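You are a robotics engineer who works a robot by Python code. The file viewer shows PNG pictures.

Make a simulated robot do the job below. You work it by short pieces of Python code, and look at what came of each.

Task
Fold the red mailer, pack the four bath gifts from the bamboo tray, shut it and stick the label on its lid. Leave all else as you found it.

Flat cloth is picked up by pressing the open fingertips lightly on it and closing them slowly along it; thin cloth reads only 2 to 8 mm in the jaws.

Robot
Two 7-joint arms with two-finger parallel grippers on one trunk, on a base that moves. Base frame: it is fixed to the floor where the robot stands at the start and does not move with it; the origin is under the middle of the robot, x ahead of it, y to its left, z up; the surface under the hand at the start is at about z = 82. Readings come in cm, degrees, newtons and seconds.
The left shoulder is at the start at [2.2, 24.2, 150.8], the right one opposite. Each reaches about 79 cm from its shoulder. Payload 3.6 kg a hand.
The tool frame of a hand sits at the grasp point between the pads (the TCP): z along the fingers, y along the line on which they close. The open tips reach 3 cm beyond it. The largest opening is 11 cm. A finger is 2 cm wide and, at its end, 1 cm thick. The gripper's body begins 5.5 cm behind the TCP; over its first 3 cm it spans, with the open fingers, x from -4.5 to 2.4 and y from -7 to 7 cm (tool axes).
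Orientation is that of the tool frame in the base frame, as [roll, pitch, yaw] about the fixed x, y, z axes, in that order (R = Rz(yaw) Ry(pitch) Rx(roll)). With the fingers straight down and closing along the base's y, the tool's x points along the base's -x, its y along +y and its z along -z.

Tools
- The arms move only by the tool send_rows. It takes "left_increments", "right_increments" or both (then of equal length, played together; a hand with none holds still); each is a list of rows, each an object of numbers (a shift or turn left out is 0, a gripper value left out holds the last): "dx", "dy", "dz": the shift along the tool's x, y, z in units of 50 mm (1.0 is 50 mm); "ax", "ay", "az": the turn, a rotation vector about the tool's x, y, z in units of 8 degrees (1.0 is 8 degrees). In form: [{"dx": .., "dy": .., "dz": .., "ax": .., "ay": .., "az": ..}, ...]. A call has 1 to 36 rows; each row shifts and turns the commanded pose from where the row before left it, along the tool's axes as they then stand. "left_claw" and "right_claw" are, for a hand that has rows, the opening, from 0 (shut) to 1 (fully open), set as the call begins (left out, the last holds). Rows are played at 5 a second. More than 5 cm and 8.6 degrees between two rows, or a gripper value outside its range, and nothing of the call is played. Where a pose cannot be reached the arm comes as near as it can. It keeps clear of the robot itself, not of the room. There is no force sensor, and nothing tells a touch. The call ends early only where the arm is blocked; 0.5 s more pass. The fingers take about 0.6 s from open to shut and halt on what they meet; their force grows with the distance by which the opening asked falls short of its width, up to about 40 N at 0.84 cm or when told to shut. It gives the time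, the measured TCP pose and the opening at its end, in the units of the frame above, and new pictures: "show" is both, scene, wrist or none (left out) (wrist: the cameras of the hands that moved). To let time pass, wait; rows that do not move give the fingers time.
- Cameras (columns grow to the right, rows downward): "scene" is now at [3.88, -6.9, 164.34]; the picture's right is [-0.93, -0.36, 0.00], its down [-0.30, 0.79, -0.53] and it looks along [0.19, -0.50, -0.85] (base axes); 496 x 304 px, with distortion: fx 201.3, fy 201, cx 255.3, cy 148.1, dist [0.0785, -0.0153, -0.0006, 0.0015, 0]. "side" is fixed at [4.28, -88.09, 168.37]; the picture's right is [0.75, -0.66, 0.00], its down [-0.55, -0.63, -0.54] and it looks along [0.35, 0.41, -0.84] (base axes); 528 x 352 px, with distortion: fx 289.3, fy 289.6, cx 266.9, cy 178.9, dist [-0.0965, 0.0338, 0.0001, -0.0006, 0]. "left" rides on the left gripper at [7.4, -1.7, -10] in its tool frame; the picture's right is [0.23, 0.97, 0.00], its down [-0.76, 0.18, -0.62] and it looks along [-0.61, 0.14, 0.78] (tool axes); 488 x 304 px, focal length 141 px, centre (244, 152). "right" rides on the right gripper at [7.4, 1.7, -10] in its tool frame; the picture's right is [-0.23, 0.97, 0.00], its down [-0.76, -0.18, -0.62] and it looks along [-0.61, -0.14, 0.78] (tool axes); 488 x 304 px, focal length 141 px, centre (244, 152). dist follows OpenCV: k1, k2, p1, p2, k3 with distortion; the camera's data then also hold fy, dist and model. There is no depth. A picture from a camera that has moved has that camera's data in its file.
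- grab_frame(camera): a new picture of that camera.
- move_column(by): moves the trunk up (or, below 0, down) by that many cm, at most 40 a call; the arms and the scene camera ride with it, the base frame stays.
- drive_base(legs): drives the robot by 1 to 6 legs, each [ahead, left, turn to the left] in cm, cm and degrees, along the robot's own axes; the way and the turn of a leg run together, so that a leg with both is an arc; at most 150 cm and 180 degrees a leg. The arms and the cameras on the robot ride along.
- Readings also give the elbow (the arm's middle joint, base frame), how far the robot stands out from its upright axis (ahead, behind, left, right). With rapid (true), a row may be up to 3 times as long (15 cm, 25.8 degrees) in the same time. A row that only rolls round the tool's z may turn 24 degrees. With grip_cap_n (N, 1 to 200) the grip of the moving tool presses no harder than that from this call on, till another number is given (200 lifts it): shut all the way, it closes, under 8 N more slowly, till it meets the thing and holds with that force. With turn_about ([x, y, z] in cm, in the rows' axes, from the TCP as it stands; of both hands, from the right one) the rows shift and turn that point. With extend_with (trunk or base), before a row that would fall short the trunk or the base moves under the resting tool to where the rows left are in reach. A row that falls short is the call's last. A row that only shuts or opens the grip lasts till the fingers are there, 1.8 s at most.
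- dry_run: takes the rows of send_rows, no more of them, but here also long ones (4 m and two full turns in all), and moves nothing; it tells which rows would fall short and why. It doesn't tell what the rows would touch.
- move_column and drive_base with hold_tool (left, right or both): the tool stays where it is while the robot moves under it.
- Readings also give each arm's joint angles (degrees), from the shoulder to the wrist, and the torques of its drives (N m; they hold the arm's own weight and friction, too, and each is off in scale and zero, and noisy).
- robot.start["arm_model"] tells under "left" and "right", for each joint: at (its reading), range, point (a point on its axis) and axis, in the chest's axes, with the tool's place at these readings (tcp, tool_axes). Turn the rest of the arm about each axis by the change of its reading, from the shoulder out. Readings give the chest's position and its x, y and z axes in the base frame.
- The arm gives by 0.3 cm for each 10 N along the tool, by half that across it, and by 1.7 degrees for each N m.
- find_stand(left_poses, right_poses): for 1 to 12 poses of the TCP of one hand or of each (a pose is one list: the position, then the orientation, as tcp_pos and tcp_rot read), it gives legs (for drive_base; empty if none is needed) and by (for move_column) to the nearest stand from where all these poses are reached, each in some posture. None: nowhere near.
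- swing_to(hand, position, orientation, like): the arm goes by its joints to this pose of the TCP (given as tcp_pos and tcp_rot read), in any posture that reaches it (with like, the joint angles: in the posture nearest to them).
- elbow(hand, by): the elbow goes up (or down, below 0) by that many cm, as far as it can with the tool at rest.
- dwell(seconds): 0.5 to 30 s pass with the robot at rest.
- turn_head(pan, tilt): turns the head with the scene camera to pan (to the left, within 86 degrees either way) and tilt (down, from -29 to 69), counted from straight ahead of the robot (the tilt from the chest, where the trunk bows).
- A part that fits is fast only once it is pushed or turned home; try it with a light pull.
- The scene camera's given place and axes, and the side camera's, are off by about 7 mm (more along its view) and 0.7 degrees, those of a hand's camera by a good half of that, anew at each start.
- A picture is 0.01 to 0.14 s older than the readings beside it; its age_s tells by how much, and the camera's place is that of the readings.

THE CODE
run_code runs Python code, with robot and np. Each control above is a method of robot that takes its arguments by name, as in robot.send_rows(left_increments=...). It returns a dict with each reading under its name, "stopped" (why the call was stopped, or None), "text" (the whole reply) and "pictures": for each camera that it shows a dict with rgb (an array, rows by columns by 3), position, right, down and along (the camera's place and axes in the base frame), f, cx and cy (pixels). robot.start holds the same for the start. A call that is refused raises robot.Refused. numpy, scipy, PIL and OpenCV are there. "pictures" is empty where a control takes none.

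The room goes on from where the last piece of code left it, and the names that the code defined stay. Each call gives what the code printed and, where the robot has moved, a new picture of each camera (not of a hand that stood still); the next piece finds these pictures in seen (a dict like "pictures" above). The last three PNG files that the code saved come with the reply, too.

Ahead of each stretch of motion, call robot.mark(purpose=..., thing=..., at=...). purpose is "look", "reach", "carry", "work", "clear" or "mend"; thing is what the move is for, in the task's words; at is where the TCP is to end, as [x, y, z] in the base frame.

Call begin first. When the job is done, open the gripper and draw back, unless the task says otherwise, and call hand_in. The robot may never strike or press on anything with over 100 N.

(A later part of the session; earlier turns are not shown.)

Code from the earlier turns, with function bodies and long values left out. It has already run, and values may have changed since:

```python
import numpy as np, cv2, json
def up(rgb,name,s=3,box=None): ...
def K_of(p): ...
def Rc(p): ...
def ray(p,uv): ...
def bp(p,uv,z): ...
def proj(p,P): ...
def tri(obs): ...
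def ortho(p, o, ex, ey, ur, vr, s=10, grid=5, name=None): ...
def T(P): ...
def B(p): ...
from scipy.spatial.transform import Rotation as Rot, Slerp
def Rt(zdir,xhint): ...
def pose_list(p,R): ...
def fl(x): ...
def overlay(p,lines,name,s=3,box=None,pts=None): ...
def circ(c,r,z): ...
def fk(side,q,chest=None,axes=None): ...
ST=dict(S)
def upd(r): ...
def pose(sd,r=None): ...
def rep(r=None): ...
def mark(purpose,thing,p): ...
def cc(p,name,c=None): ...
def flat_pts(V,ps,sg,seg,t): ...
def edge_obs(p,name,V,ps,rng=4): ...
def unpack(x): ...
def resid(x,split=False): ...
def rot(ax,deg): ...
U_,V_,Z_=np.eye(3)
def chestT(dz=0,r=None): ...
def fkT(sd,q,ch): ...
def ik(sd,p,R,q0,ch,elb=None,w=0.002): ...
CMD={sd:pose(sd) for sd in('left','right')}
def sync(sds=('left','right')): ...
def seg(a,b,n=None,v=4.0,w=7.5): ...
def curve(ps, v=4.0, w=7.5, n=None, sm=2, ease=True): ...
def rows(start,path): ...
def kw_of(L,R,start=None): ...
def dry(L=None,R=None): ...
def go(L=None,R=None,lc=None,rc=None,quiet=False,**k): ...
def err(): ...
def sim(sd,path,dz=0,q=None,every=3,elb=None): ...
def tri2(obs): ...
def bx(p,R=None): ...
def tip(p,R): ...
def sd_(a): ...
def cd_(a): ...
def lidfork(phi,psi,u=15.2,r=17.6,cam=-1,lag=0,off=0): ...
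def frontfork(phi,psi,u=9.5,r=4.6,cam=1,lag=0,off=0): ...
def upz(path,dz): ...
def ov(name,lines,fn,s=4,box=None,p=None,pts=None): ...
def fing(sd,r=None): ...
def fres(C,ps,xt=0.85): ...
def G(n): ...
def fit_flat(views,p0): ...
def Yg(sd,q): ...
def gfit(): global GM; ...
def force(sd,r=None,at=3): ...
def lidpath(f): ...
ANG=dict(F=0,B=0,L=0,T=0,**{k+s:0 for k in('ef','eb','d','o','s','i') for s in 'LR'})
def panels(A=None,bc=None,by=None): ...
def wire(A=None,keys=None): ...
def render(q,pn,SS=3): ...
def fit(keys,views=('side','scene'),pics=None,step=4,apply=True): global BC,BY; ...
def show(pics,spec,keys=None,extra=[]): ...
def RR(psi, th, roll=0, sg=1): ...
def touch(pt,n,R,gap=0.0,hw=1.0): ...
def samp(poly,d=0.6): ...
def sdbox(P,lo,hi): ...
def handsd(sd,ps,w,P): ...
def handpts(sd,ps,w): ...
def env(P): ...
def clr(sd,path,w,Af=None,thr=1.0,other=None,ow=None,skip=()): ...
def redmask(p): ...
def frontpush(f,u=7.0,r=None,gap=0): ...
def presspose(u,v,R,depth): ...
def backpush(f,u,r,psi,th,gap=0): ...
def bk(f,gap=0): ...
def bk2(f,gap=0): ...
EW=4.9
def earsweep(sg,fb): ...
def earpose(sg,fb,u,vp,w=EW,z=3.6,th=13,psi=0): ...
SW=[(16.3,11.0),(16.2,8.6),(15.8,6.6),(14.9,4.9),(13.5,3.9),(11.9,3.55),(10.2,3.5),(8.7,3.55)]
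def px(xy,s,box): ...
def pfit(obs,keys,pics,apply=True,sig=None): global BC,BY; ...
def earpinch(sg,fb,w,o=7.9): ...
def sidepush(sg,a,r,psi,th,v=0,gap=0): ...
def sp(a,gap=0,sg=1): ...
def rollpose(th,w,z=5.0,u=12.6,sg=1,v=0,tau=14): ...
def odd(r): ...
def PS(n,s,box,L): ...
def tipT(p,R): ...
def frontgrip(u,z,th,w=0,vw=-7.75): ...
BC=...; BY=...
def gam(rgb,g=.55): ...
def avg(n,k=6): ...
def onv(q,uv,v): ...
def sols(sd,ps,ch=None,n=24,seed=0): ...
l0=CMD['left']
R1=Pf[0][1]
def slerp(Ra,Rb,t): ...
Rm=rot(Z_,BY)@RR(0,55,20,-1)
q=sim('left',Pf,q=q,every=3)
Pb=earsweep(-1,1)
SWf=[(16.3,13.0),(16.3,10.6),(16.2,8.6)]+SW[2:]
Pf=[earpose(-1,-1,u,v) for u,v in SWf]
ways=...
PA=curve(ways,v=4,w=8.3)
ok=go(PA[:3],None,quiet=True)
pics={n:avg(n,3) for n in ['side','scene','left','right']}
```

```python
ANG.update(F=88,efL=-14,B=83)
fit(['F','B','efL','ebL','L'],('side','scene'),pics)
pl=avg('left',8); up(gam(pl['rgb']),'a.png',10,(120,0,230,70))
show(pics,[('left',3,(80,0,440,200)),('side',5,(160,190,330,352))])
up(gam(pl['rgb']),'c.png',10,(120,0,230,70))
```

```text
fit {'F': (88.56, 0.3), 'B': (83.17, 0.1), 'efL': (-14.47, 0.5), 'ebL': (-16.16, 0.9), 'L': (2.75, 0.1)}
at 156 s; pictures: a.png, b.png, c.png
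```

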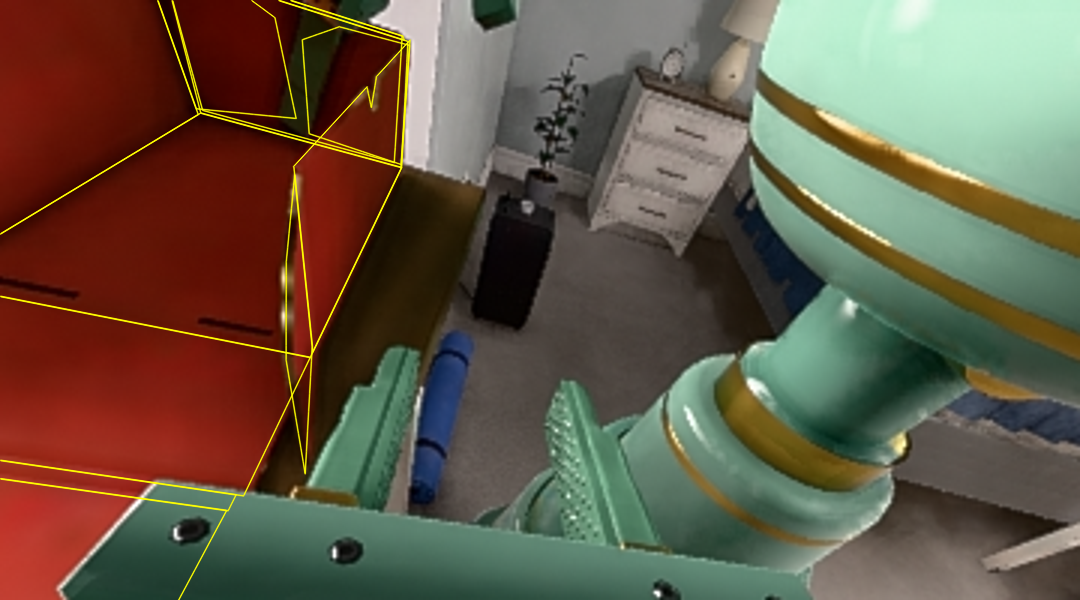

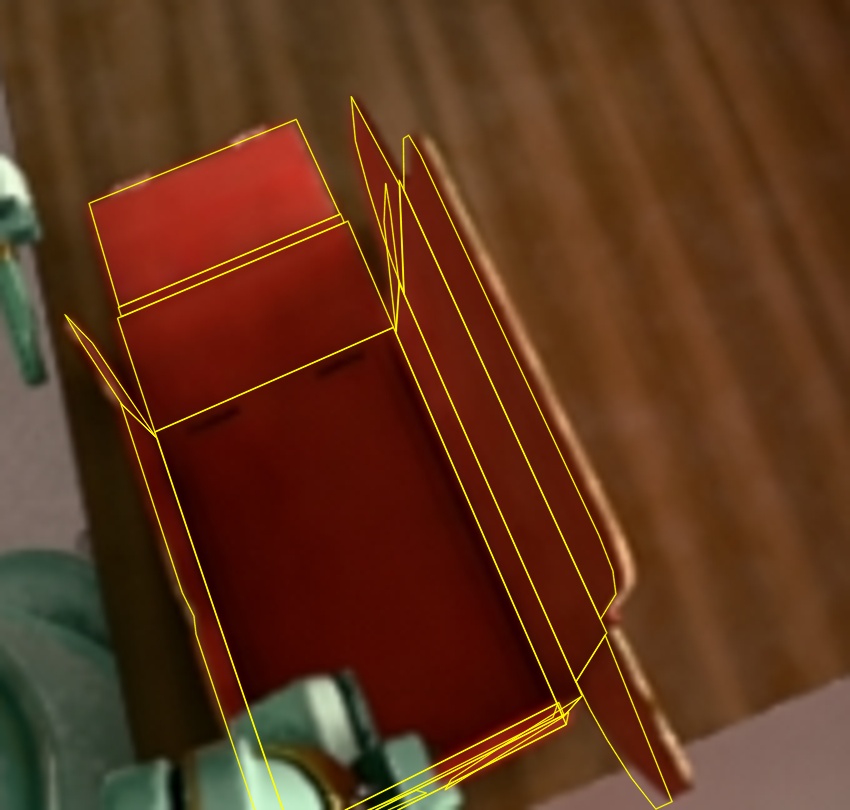

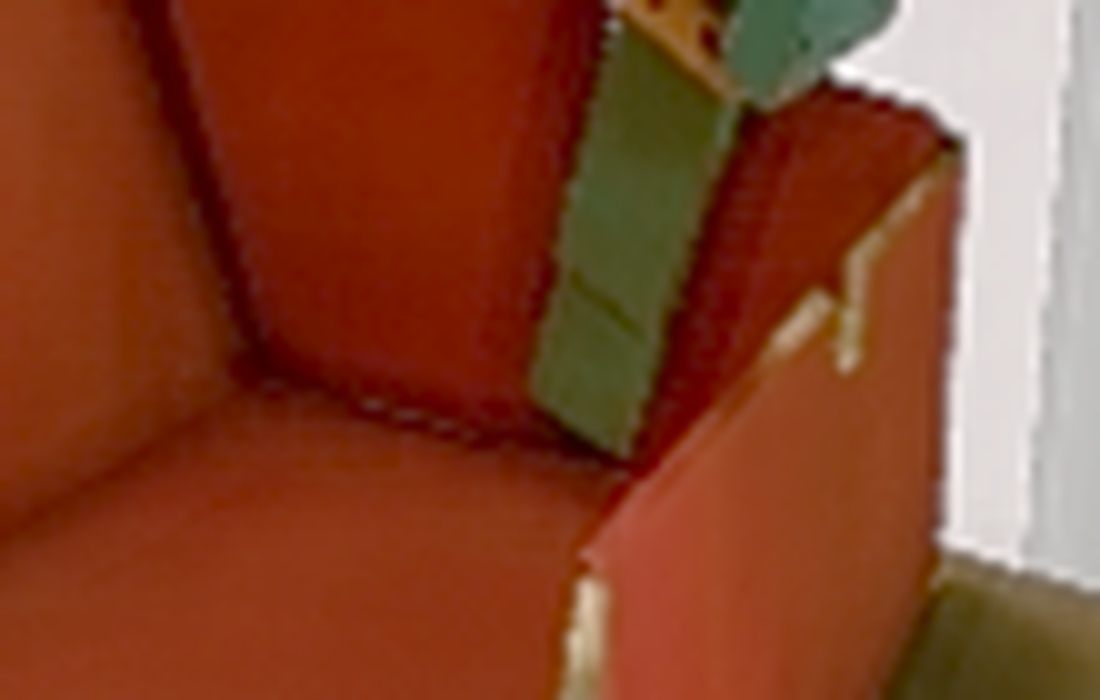

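```python
Pf=[earpose(-1,-1,u,v) for u,v in SWf[1:-1]]+[earpose(-1,-1,9.2,4.0),earpinch(-1,-1,1.3)]
clr('left',Pf,EW,thr=.6,skip=('efL',))
mark('work','front left ear of the red mailer',Pf[-1][0])
ok=go(Pf,None,quiet=True); print(force('left'))
if ok:
    go([Pf[-1]]*6,None,lc=1.3/11)
print(force('left'),force('right'))
pics={n:avg(n,2) for n in ['side','scene','left']}
ANG['efL']=160
show(pics,[('left',3,(80,0,440,200)),('side',5,(160,190,330,352))])
```

```text
5 [ -5.9 -17.    4.5] fing/F 0.6
6 [ -4.2 -16.8   4.5] fing/F 0.5
[ 0.94  2.35 -2.63]
left t 159.5 p [ -2.68 -17.82   4.65] err [-0.08  0.13  0.15] rerr [-0.17 -0.12  0.03] w 1.32 elb [-26. -47.  16.] q [  1.  19. -18.  89. 121. -84. 109.] tq [6.25 2.04 2.82 5.06 0.63 0.51 0.02]
right t 159.5 p [20.14 -9.68  4.26] err [-0.12 -0.05  1.27] rerr [ 0.51 -0.14 -0.08] w 0.88 elb [ 43. -35.  19.] q [  17.   28.  -45.  113.   43. -102.   80.] tq [ 0.54  1.36 -0.77 -1.46  1.2   0.41 -0.02]
[ 0.26 -1.1   0.15] [ 3.26 -2.82 23.87]
at 160 s; pictures: scene, left, side, a.png, b.png
```

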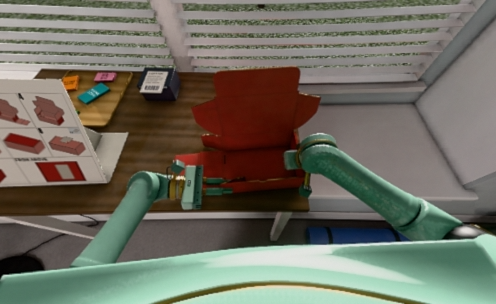

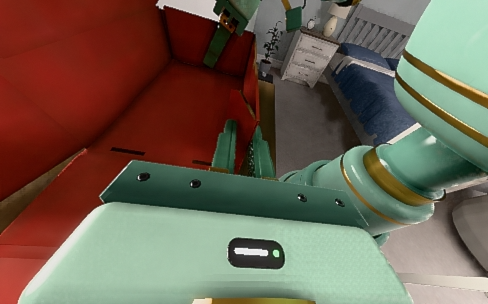

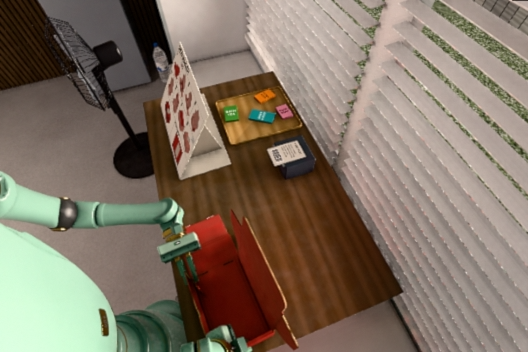

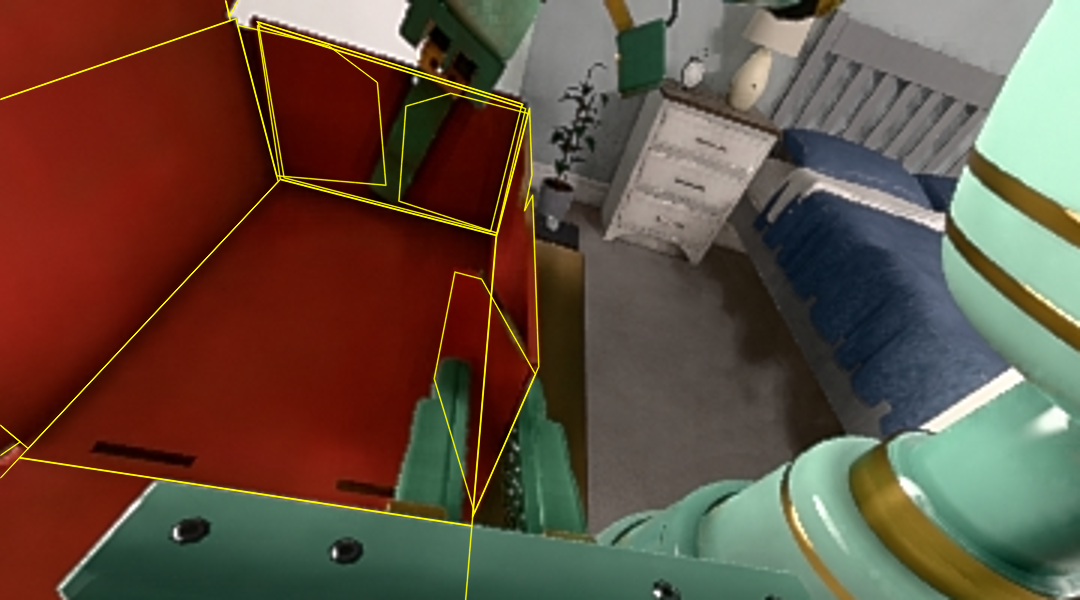

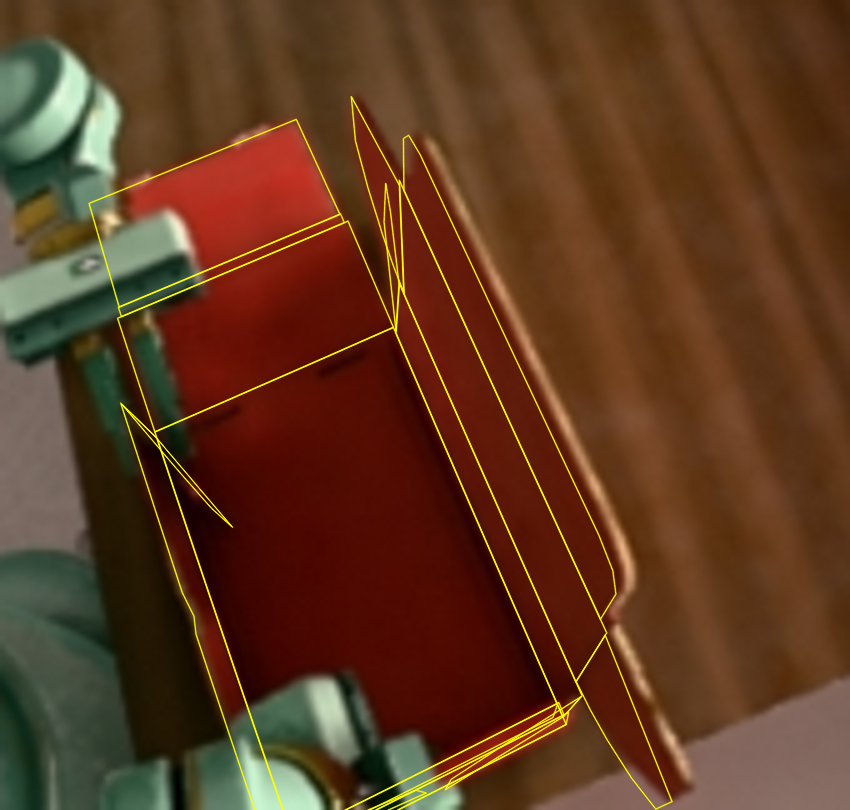

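```python
BC1,BY1=BC.copy(),BY
BC2,BY2=np.array([7.3,-14.7,BC[2]]),20.
def boxat(t): return BC1+(BC2-BC1)*t, BY1+(BY2-BY1)*t
def carry(ps,t):
    bc,by=boxat(t); Qd=rot(Z_,by-BY1); return (bc+Qd@(ps[0]-BC1),Qd@ps[1])
def setbox(bc,by):
    global BC,BY
    BC=np.array(bc,float); BY=by
c=CMD['right']; rup=(c[0]+[0,0,1.2],c[1])
W=[earpose(-1,-1,u,v) for u,v in((10.2,4.2),(13.2,4.0),(16.5,3.6))]
setbox(BC2,BY2)
A1=earpose(-1,1,21.0,3,z=4.2,th=22,psi=2); A2=earpose(-1,1,21.2,12.6,z=4.0,th=27,psi=10); A3=earpose(-1,1,16.5,12.8,z=3.6,th=20,psi=8)
setbox(BC1,BY1)
PL=W[:2]+curve([W[1],W[2],A1,A2,A3],v=3.2,ease=False)
n=len(PL); print(n)
ts=[0,0,0]+list((1-np.cos(np.linspace(0,np.pi,7)[1:]))/2); ts+=[1]*(n-len(ts))
PR=[carry(rup,t) for t in ts]; PR[0]=c; PR[1]=(c[0]+[0,0,.6],c[1])
PR[-1]=(PR[-1][0]-[0,0,.75],PR[-1][1])
ANG['efL']=87
for i in range(n):
    setbox(*boxat(ts[i])); print(i,end=': '); clr('left',[PL[i]],EW,thr=1.6,other=[PR[i]],skip=('iL','sL','oL')); print()
setbox(BC1,BY1)
sim('left',PL,every=2); sim('right',PR,every=4); dry(PL,PR)
```

```text
10
0: 0 [ -4.2 -17.5   4.5] fing/F 1.2, fing/efL -0.2, table 1.4

1: 0 [ -7.2 -17.5   4.5] fing/F 1.5, fing/efL 0.8, table 1.4

2: 0 [-10.  -17.5   4.6] table 1.5

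3: 
4: 
5: 
6: 0 [-18.4 -13.7   5.6] card 1.6

7: 0 [-19.1 -11.    5.5] card 0.8

8: 0 [-18.4  -8.5   5.3] fing/ebL 1.2, card -0.0

9: 0 [-15.9  -7.3   4.9] fing/ebL 0.5, card -0.0

0 [ -4.2 -17.5   4.5] q [  2.  20. -17.  87. 123. -85. 108.] e 0.00 elb [-27. -47.  17.] wr [-23. -19.   9.]
2 [-10.  -17.5   4.6] q [  2.  26. -14.  85. 131. -90. 107.] e 0.00 elb [-30. -47.  18.] wr [-28. -19.   9.]
4 [-14.9 -17.5   5.2] q [ -6.  30.  -6.  93. 125. -81. 110.] e 0.00 elb [-32. -51.  19.] wr [-32. -23.  11.]
6 [-18.4 -13.7   5.6] q [ -4.  31.  -3.  93. 117. -74. 116.] e 0.00 elb [-33. -50.  19.] wr [-34. -21.  13.]
8 [-18.4  -8.5   5.3] q [  5.  28.  -6.  85. 114. -73. 117.] e 0.00 elb [-32. -45.  19.] wr [-34. -17.  13.]
9 [-15.9  -7.3   4.9] q [  8.  24.  -6.  81. 116. -74. 112.] e 0.00 elb [-30. -44.  18.] wr [-32. -16.  11.]
0 [20.3 -9.6  3. ] q [ 17.  28. -46. 110.  42. -99.  79.] e 0.00 elb [ 43. -35.  19.] wr [ 21. -17.  20.]
4 [ 20.  -10.1   4.2] q [  18.   29.  -46.  113.   45. -101.   77.] e 0.00 elb [ 44. -35.  19.] wr [ 21. -17.  22.]
8 [ 18.8 -11.5   4.2] q [ 18.  32. -49. 115.  47. -96.  67.] e 0.00 elb [ 45. -35.  20.] wr [ 21. -18.  22.]
9 [ 18.8 -11.5   3.4] q [ 18.  32. -50. 114.  45. -94.  66.] e 0.00 elb [ 45. -35.  20.] wr [ 21. -18.  21.]
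dry: every row is in reach
at 160 s; pictures: scene, side
```

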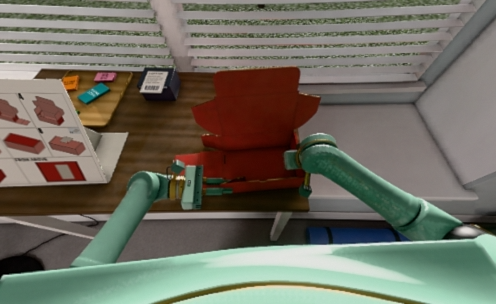

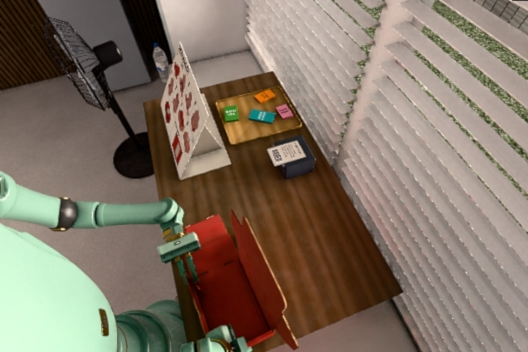

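```python
pics={n:avg(n,3) for n in ['side','scene']}
up(pics['scene']['rgb'],'a.png',6,(0,60,190,200)); up(pics['side']['rgb'],'b.png',6,(140,30,330,190))
for a,b in(((255,440),(400,393)),((143,192),(397,92)),((307,320),(507,360))):
    print(tri2([('scene',pics['scene'],px(a,2.4,None)),('side',pics['side'],px(b,2.2,None))]))
```

```text
(array([-39.32, -14.22,  -1.17]), [array([0.5, 0.1]), array([-0.1, -0.3])])
(array([-36.73,  -3.64,  39.61]), [array([-70.6, -50.7]), array([ 4.9, 43.1])])
(array([-38.44,   4.23,   0.11]), [array([-0.2, -0. ]), array([0. , 0.1])])
at 160 s; pictures: a.png, b.png
```

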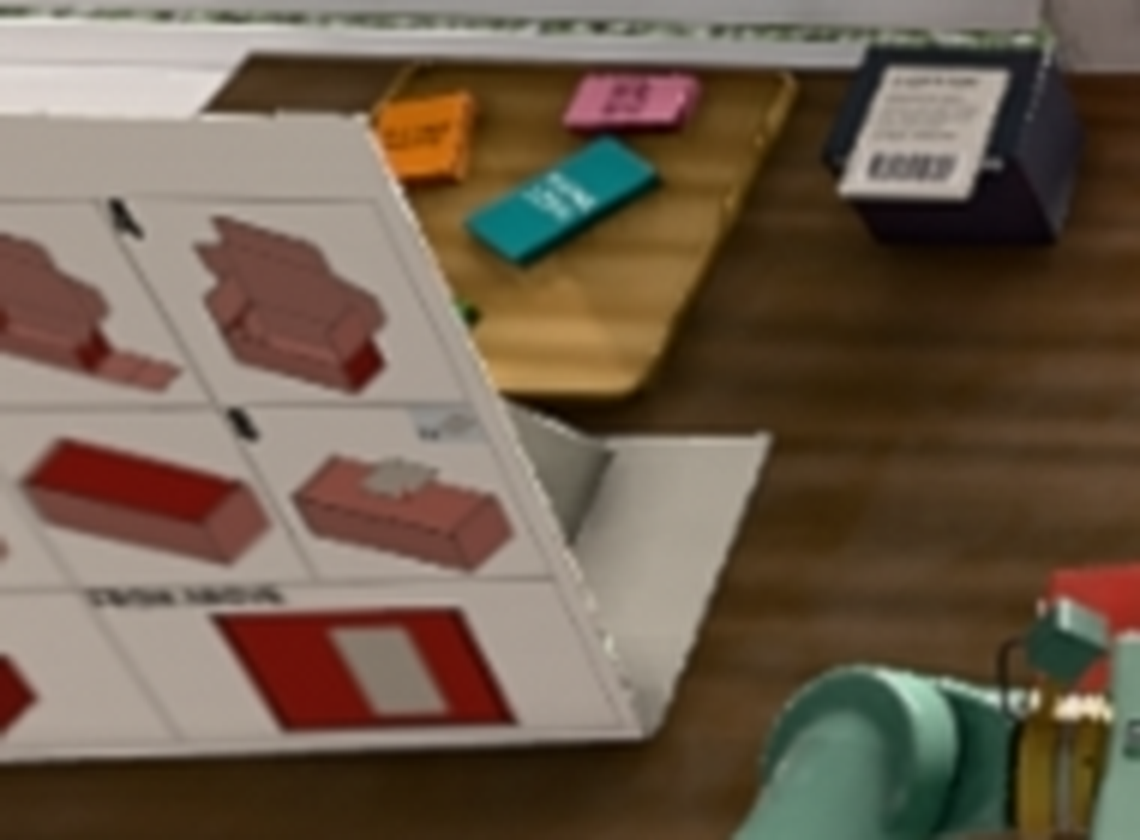

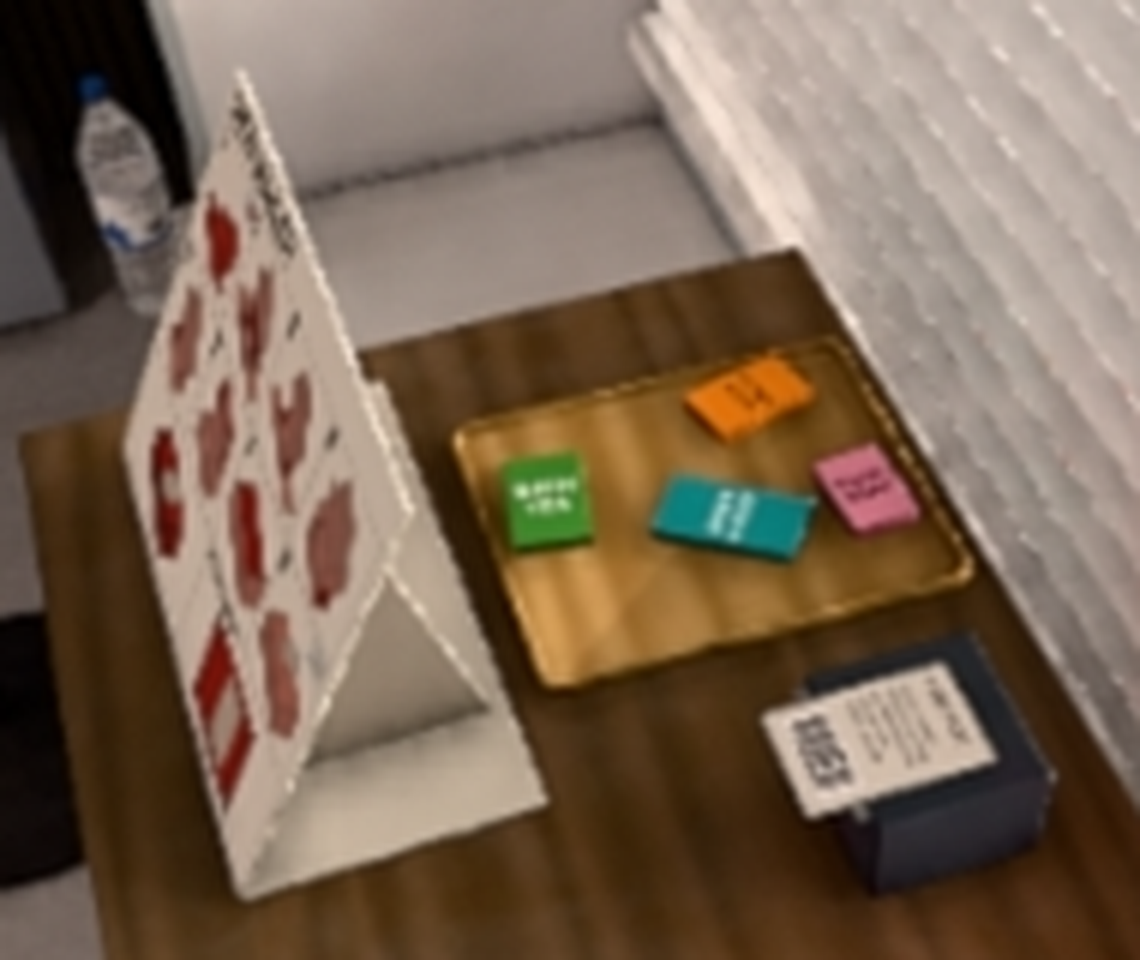

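```python
X,e=tri2([('scene',pics['scene'],px((365,118),6,(0,60))),('side',pics['side'],px((412,512),6,(140,30)))]); print(X,e)
print(T(bp(cc(pics['side'],'side'),px((245,897),6,(140,30)),82.2)),T(bp(cc(pics['scene'],'scene'),px((648,738),6,(0,60)),82.2)))
print('top left',T(bp(cc(pics['side'],'side'),px((242,72),6,(140,30)),82+X[2])))
CT=X.copy()
def env(P):
    a=np.array([-14.6,0.]); b=CT[1:]; L=np.linalg.norm(b-a); e1=(b-a)/L; e2=np.array([e1[1],-e1[0]])
    Pc=np.c_[P[:,0],(P[:,1:]-a)@e1,(P[:,1:]-a)@e2]
    card=min(sdbox(Pc,[-80,0,-.3],[-37.8,L+.3,.4]).min(),sdbox(P,[-80,-14.6,0],[-37.8,4.6,.4]).min(),sdbox(P,[-72,-5,0],[-45,4.5,10]).min())
    return dict(table=sdbox(P,[-83,-23.2,-2.6],[22.9,38.2,-.02]).min(),card=card,disp=sdbox(P,[-37,19,0],[-25,32,9]).min())
BY2=22.
setbox(BC2,BY2)
A1=earpose(-1,1,21.0,3,z=4.2,th=22,psi=4); A2=earpose(-1,1,21.4,13.2,z=4.0,th=27,psi=12); A3=earpose(-1,1,16.5,13.2,z=3.6,th=20,psi=8)
setbox(BC1,BY1)
PL=W[:2]+curve([W[1],W[2],A1,A2,A3],v=2.9,ease=False)
n=len(PL); print(n)
ts=[0,0,0]+list((1-np.cos(np.linspace(0,np.pi,7)[1:]))/2); ts+=[1]*(n-len(ts))
PR=[carry(rup,t) for t in ts]; PR[0]=c; PR[1]=(c[0]+[0,0,.6],c[1])
PR[-1]=(PR[-1][0]-[0,0,.75],PR[-1][1])
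for i in range(n):
    setbox(*boxat(ts[i])); print(i,end=': '); clr('left',[PL[i]],EW,thr=3,other=[PR[i]],skip=('iL','sL','oL','base')); print()
setbox(BC1,BY1)
dry(PL,PR)
```

```text
[-38.16   0.42  26.32] [array([-0.2, -0.1]), array([0.1, 0.1])]
[[-37.99 -14.5    0.2 ]] [[-38.03 -14.62   0.2 ]]
top left [[-79.81  -0.63  26.32]]
11
0: 0 [ -4.2 -17.5   4.5] fing/F 1.2, fing/efL -0.2, table 1.4

1: 0 [ -7.2 -17.5   4.5] fing/F 1.5, fing/efL 0.8, table 1.4

2: 0 [ -9.8 -17.5   4.5] table 1.5

3: 0 [-12.2 -17.8   4.8] table 2.0

4: 0 [-14.1 -18.2   5.1] table 2.6

5: 
6: 
7: 0 [-19.  -13.5   5.6] fing/ebL 2.8

8: 0 [-19.6 -11.1   5.5] fing/ebL 1.1

9: 0 [-18.6  -8.8   5.3] fing/ebL 1.7

10: 0 [-16.3  -7.8   4.9] fing/ebL 0.9, table 2.5

dry: every row is in reach
at 160 s; pictures: scene, side
```

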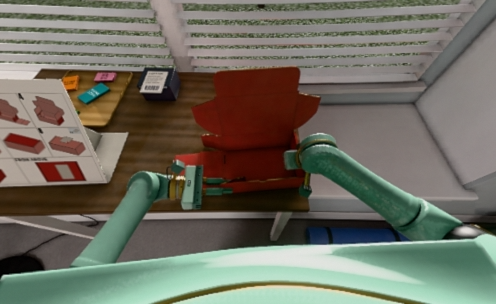

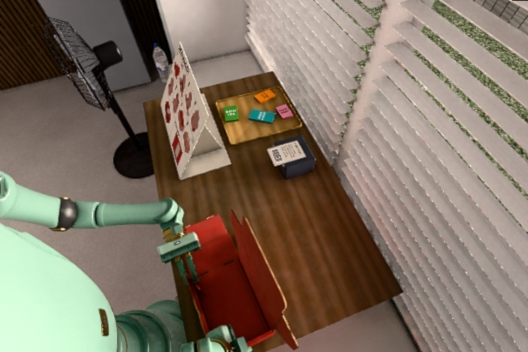

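```python
setbox(BC2,BY2); A2a=earpose(-1,1,21.8,10.5,z=4.1,th=26,psi=10); setbox(BC1,BY1)
PL=W[:2]+curve([W[1],W[2],A1,A2a],n=8,ease=False)
PR2=PR[:9]+[PR[-1]]
mark('reach','back left ear of the red mailer',PL[-1][0])
go(PL,PR2,lc=EW/11,rc=0,grip_cap_n=20)
setbox(BC2,BY2)
print(force('left'),force('right'))
pics={n:avg(n,3) for n in ['side','scene','left','right']}
fit(['u','v','yaw','B','F','efL','ebL'],('side','scene'),pics)
show(pics,[('scene',6,(160,50,360,210)),('left',3,(80,0,440,200)),('side',5,(160,190,330,352))])
```

```text
left t 162.6 p [-20.02 -12.2    5.7 ] err [0.03 0.08 0.05] rerr [-0.26 -0.16 -0.33] w 4.92 elb [-33. -50.  20.] q [ -4.  32.  -2.  94. 113. -69. 118.] tq [ 5.21  6.79  4.3   5.59  0.91  0.41 -0.04]
right t 162.6 p [ 18.64 -11.01   4.08] err [-0.02  0.12  0.64] rerr [ 0.44 -0.02  0.21] w 0.88 elb [ 45. -34.  20.] q [ 19.  32. -49. 115.  47. -95.  65.] tq [ 2.46  2.43  0.1   0.9   0.71  0.15 -0.14]
[ 0.97  2.2  -2.9 ] [ 2.27  0.03 15.43]
fit {'u': (7.3, 0.1), 'v': (-14.52, 0.1), 'yaw': (23.08, 0.1), 'B': (83.48, 0.1), 'F': (88.51, 0.4), 'efL': (87.0, 50.0), 'ebL': (-19.05, 0.7)}
at 163 s; pictures: scene, right, left, side, a.png, b.png, c.png
```

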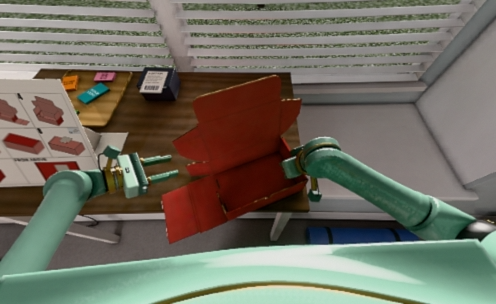

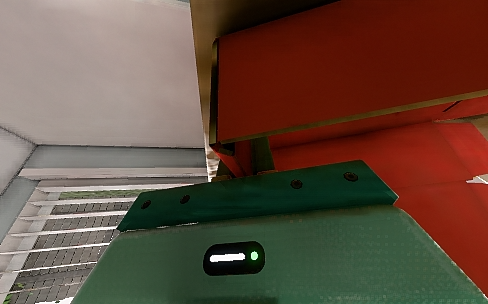

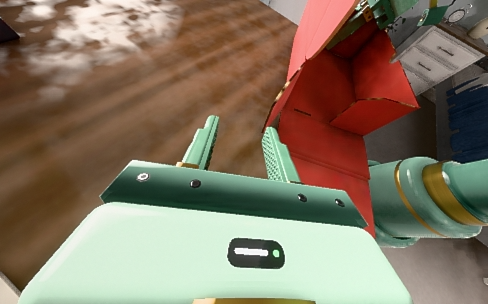

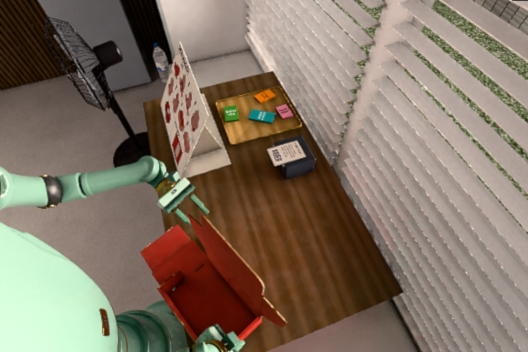

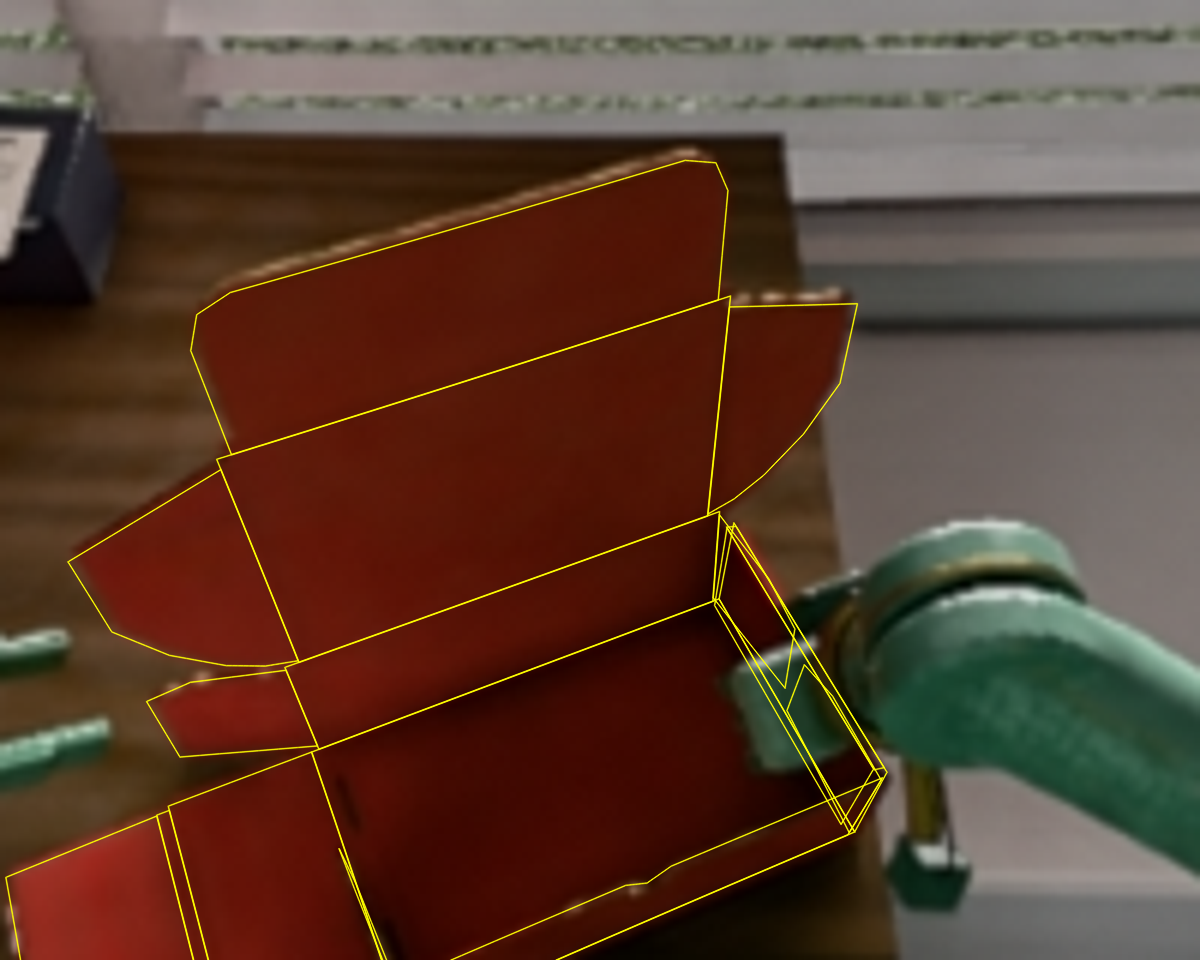

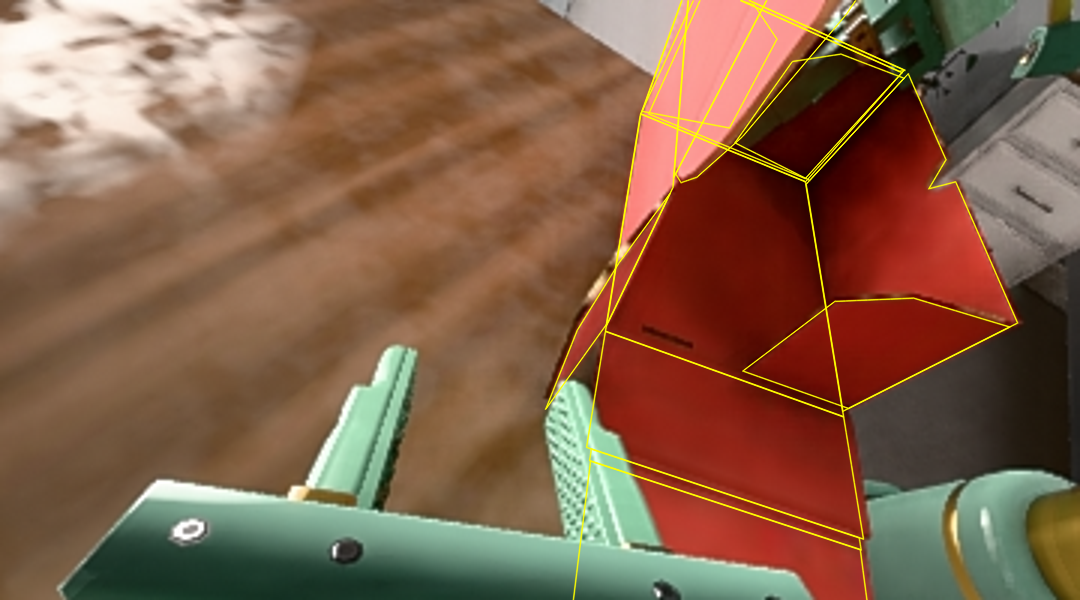

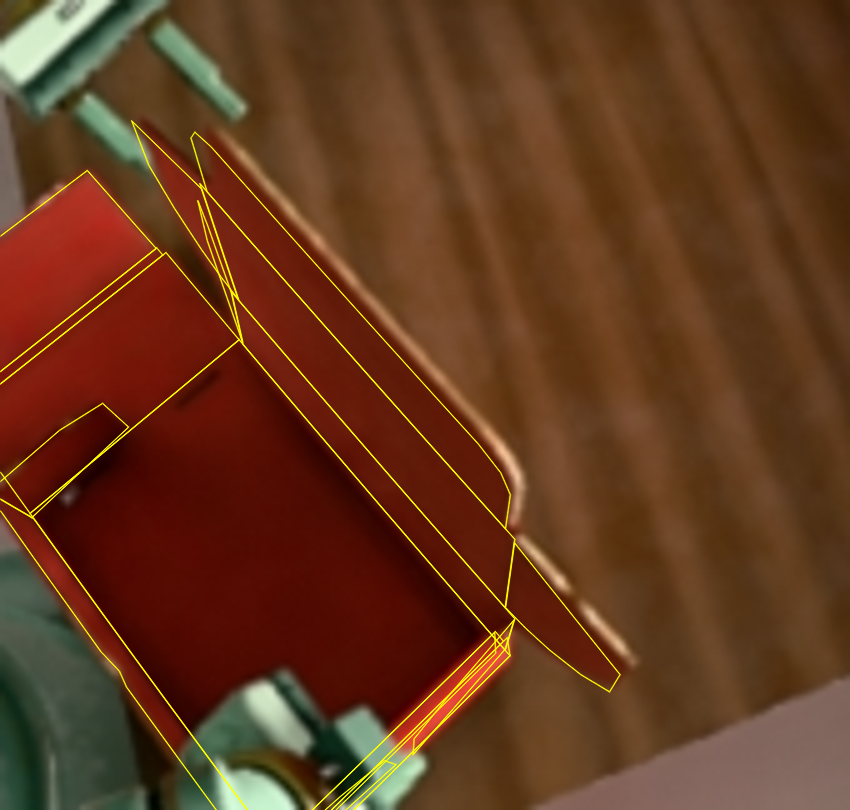

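```python
ANG['B']=82.3
A2=earpose(-1,1,20.6,13.0,z=3.9,th=25,psi=10); A3=earpose(-1,1,16.6,13.0,z=3.6,th=19,psi=7)
SWb=[(16.3,10.9),(16.2,8.7),(15.8,6.8),(14.9,5.2),(13.5,4.25),(11.9,3.95),(10.2,3.95),(9.2,4.3)]
Pb=[A2,A3]+[earpose(-1,1,u,v,th=16 if i==0 else 13,psi=3 if i==0 else 0) for i,(u,v) in enumerate(SWb)]+[earpinch(-1,1,1.3,o=8.0)]
Pb=[Pb[0]]+seg(Pb[0],Pb[1],2)+Pb[2:]
clr('left',Pb,EW,thr=1.0,skip=('iL','sL','oL'))
if dry(Pb):
    mark('work','back left ear of the red mailer',Pb[-1][0])
    go(Pb,None)
print(force('left'),force('right'))
pics={n:avg(n,3) for n in ['side','scene','left','right']}
ANG['ebL']=135
show(pics,[('left',3,(80,0,440,200)),('side',5,(130,190,330,352))])
up(gam(pics['right']['rgb']),'c.png',14,(200,120,275,185))
```

```text
2 [-16.5  -8.2   4.8] fing/ebL 0.3
3 [-15.5  -9.9   4.7] fing/ebL -0.6
4 [-14.7 -11.8   4.5] fing/ebL 0.8
5 [-13.6 -13.4   4.5] fing/ebL 0.8
6 [-12.1 -14.5   4.5] fing/ebL -0.7
7 [-10.4 -14.8   4.5] fing/ebL -0.6
8 [ -8.8 -14.4   4.5] fing/B 0.4, fing/ebL -0.7
9 [ -7.3 -13.8   4.5] fing/B 0.4, fing/ebL -0.7, body/ebL -0.3
10 [ -6.5 -13.1   4.5] fing/B 0.7, fing/ebL -0.8, body/ebL -1.2
11 [ -6.3 -12.3   4.5] fing/ebL -0.3, body/ebL -1.7, cam/dL 0.6
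dry: every row is in reach
left t 165.5 p [ -6.36 -12.33   4.64] err [-0.09 -0.01  0.14] rerr [-0.17 -0.07 -0.26] w 4.93 elb [-26. -48.  16.] q [ -0.  17. -10.  88. 116. -71. 107.] tq [ 6.48  1.87  2.4   5.62  0.86  0.45 -0.03]
right t 165.5 p [ 18.63 -11.02   4.08] err [-0.04  0.11  0.64] rerr [ 0.35 -0.05  0.41] w 0.88 elb [ 45. -35.  20.] q [ 19.  32. -49. 115.  47. -95.  64.] tq [ 3.12  2.49  0.53  0.64  0.89  0.08 -0.05]
[ 0.26 -0.4  -1.  ] [ 2.15 -0.36 15.46]
at 165 s; pictures: scene, left, side, a.png, b.png, c.png
```

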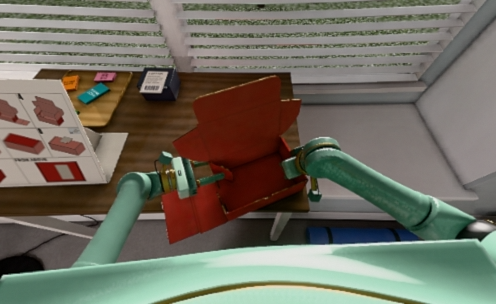

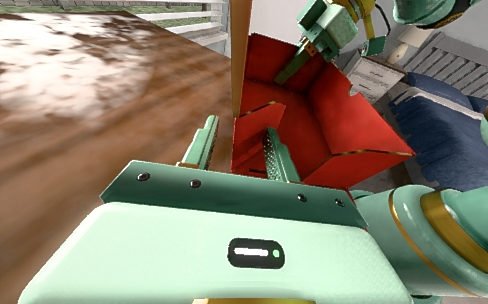

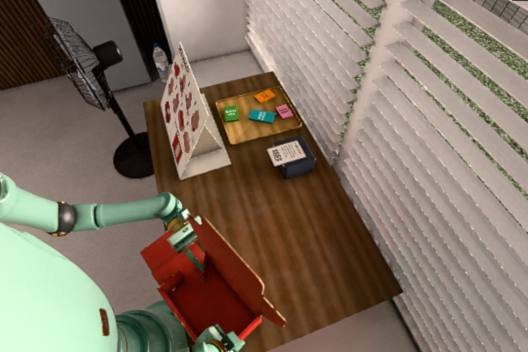

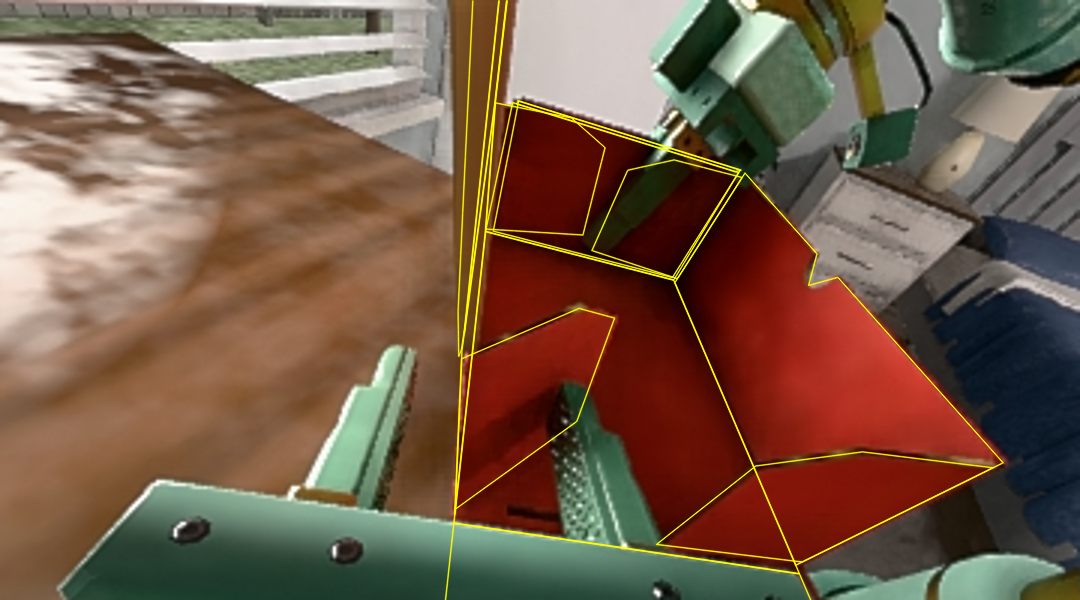

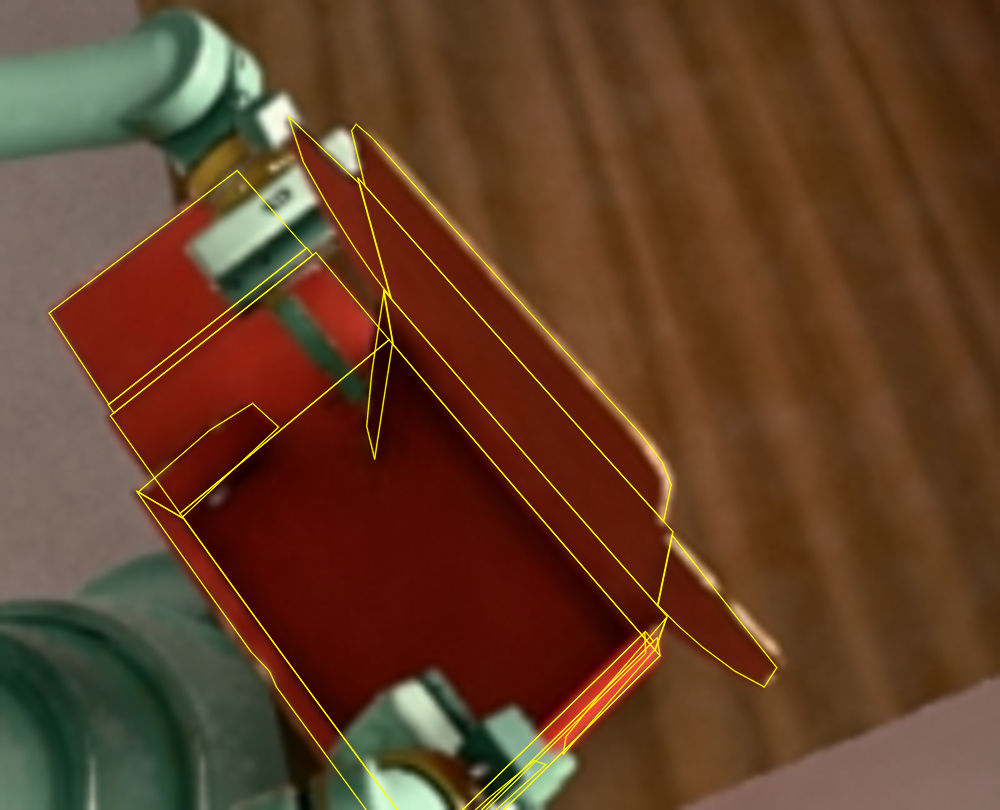

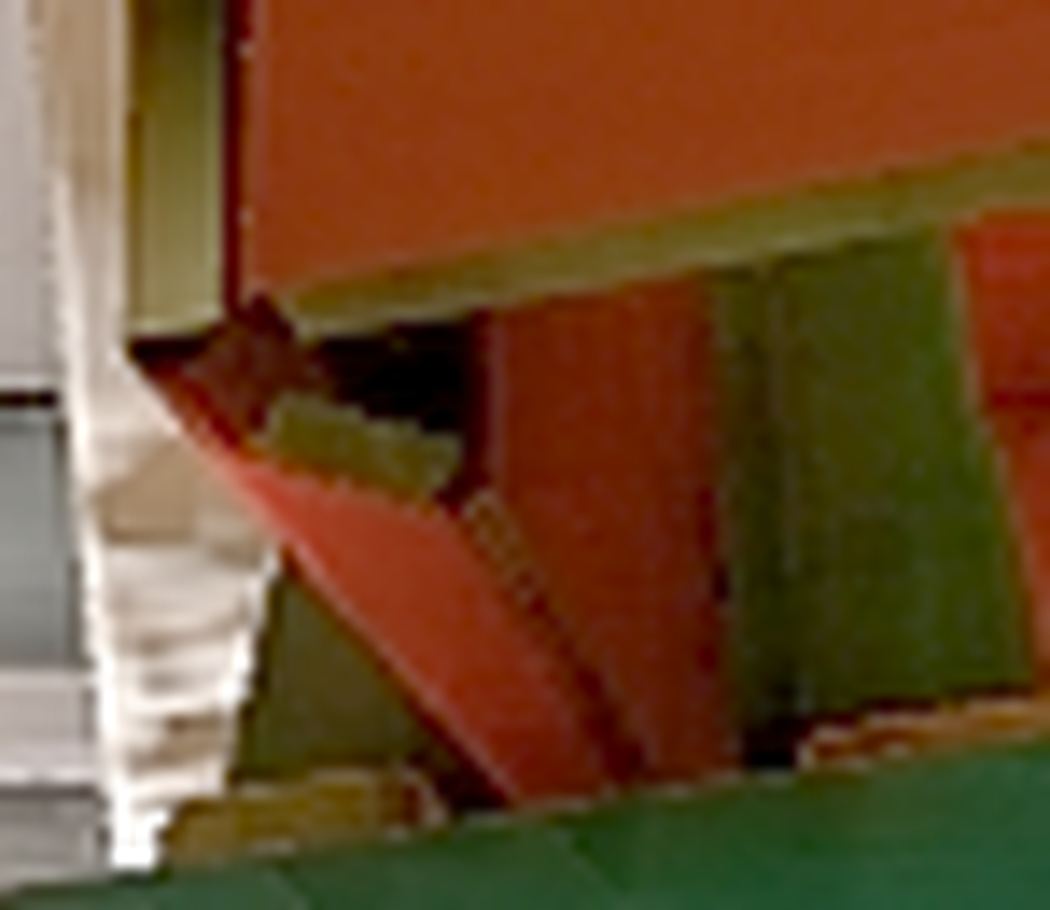

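```python
c=CMD['right']
mark('work','back left ear and back wall of the red mailer',earpinch(-1,1,1.3,o=7.7)[0])
go(None,[(c[0]+[0,0,.35],c[1])],rc=0,grip_cap_n=4,quiet=True); print(force('right'))
go([earpinch(-1,1,1.3,o=o) for o in(8.0,7.9,7.75,7.65,7.65)],None,lc=1.3/11,grip_cap_n=200)
print(force('left'),force('right'))
pics={n:avg(n,3) for n in ['side','scene','left','right']}
ANG['ebL']=162; ANG['B']=88
fit(['u','v','yaw','B'],('side','scene'),pics)
show(pics,[('left',3,(80,0,440,200)),('side',5,(130,190,330,352))])
up(gam(pics['right']['rgb']),'c.png',14,(200,120,275,185))
```

```text
[-2.21  3.01  3.8 ]
left t 167.8 p [ -6.32 -12.53   4.45] err [-0.18  0.11 -0.05] rerr [-0.33  0.07 -0.14] w 1.13 elb [-26. -47.  16.] q [ -1.  17. -10.  89. 115. -71. 107.] tq [ 5.44  1.35  0.75  6.51  0.98  0.01 -0.02]
right t 167.8 p [ 18.57 -11.13   4.1 ] err [-0.09 -0.    0.31] rerr [0.28 0.12 0.79] w 0.88 elb [ 46. -34.  20.] q [ 19.  32. -49. 115.  47. -94.  64.] tq [5.5  2.36 2.6  3.39 0.1  0.29 0.1 ]
[-2.12  2.28 -2.16] [ 1.07 -0.34  6.3 ]
fit {'u': (7.45, 0.1), 'v': (-14.81, 0.1), 'yaw': (24.28, 0.1), 'B': (84.25, 0.1)}
at 168 s; pictures: scene, left, side, a.png, b.png, c.png
```

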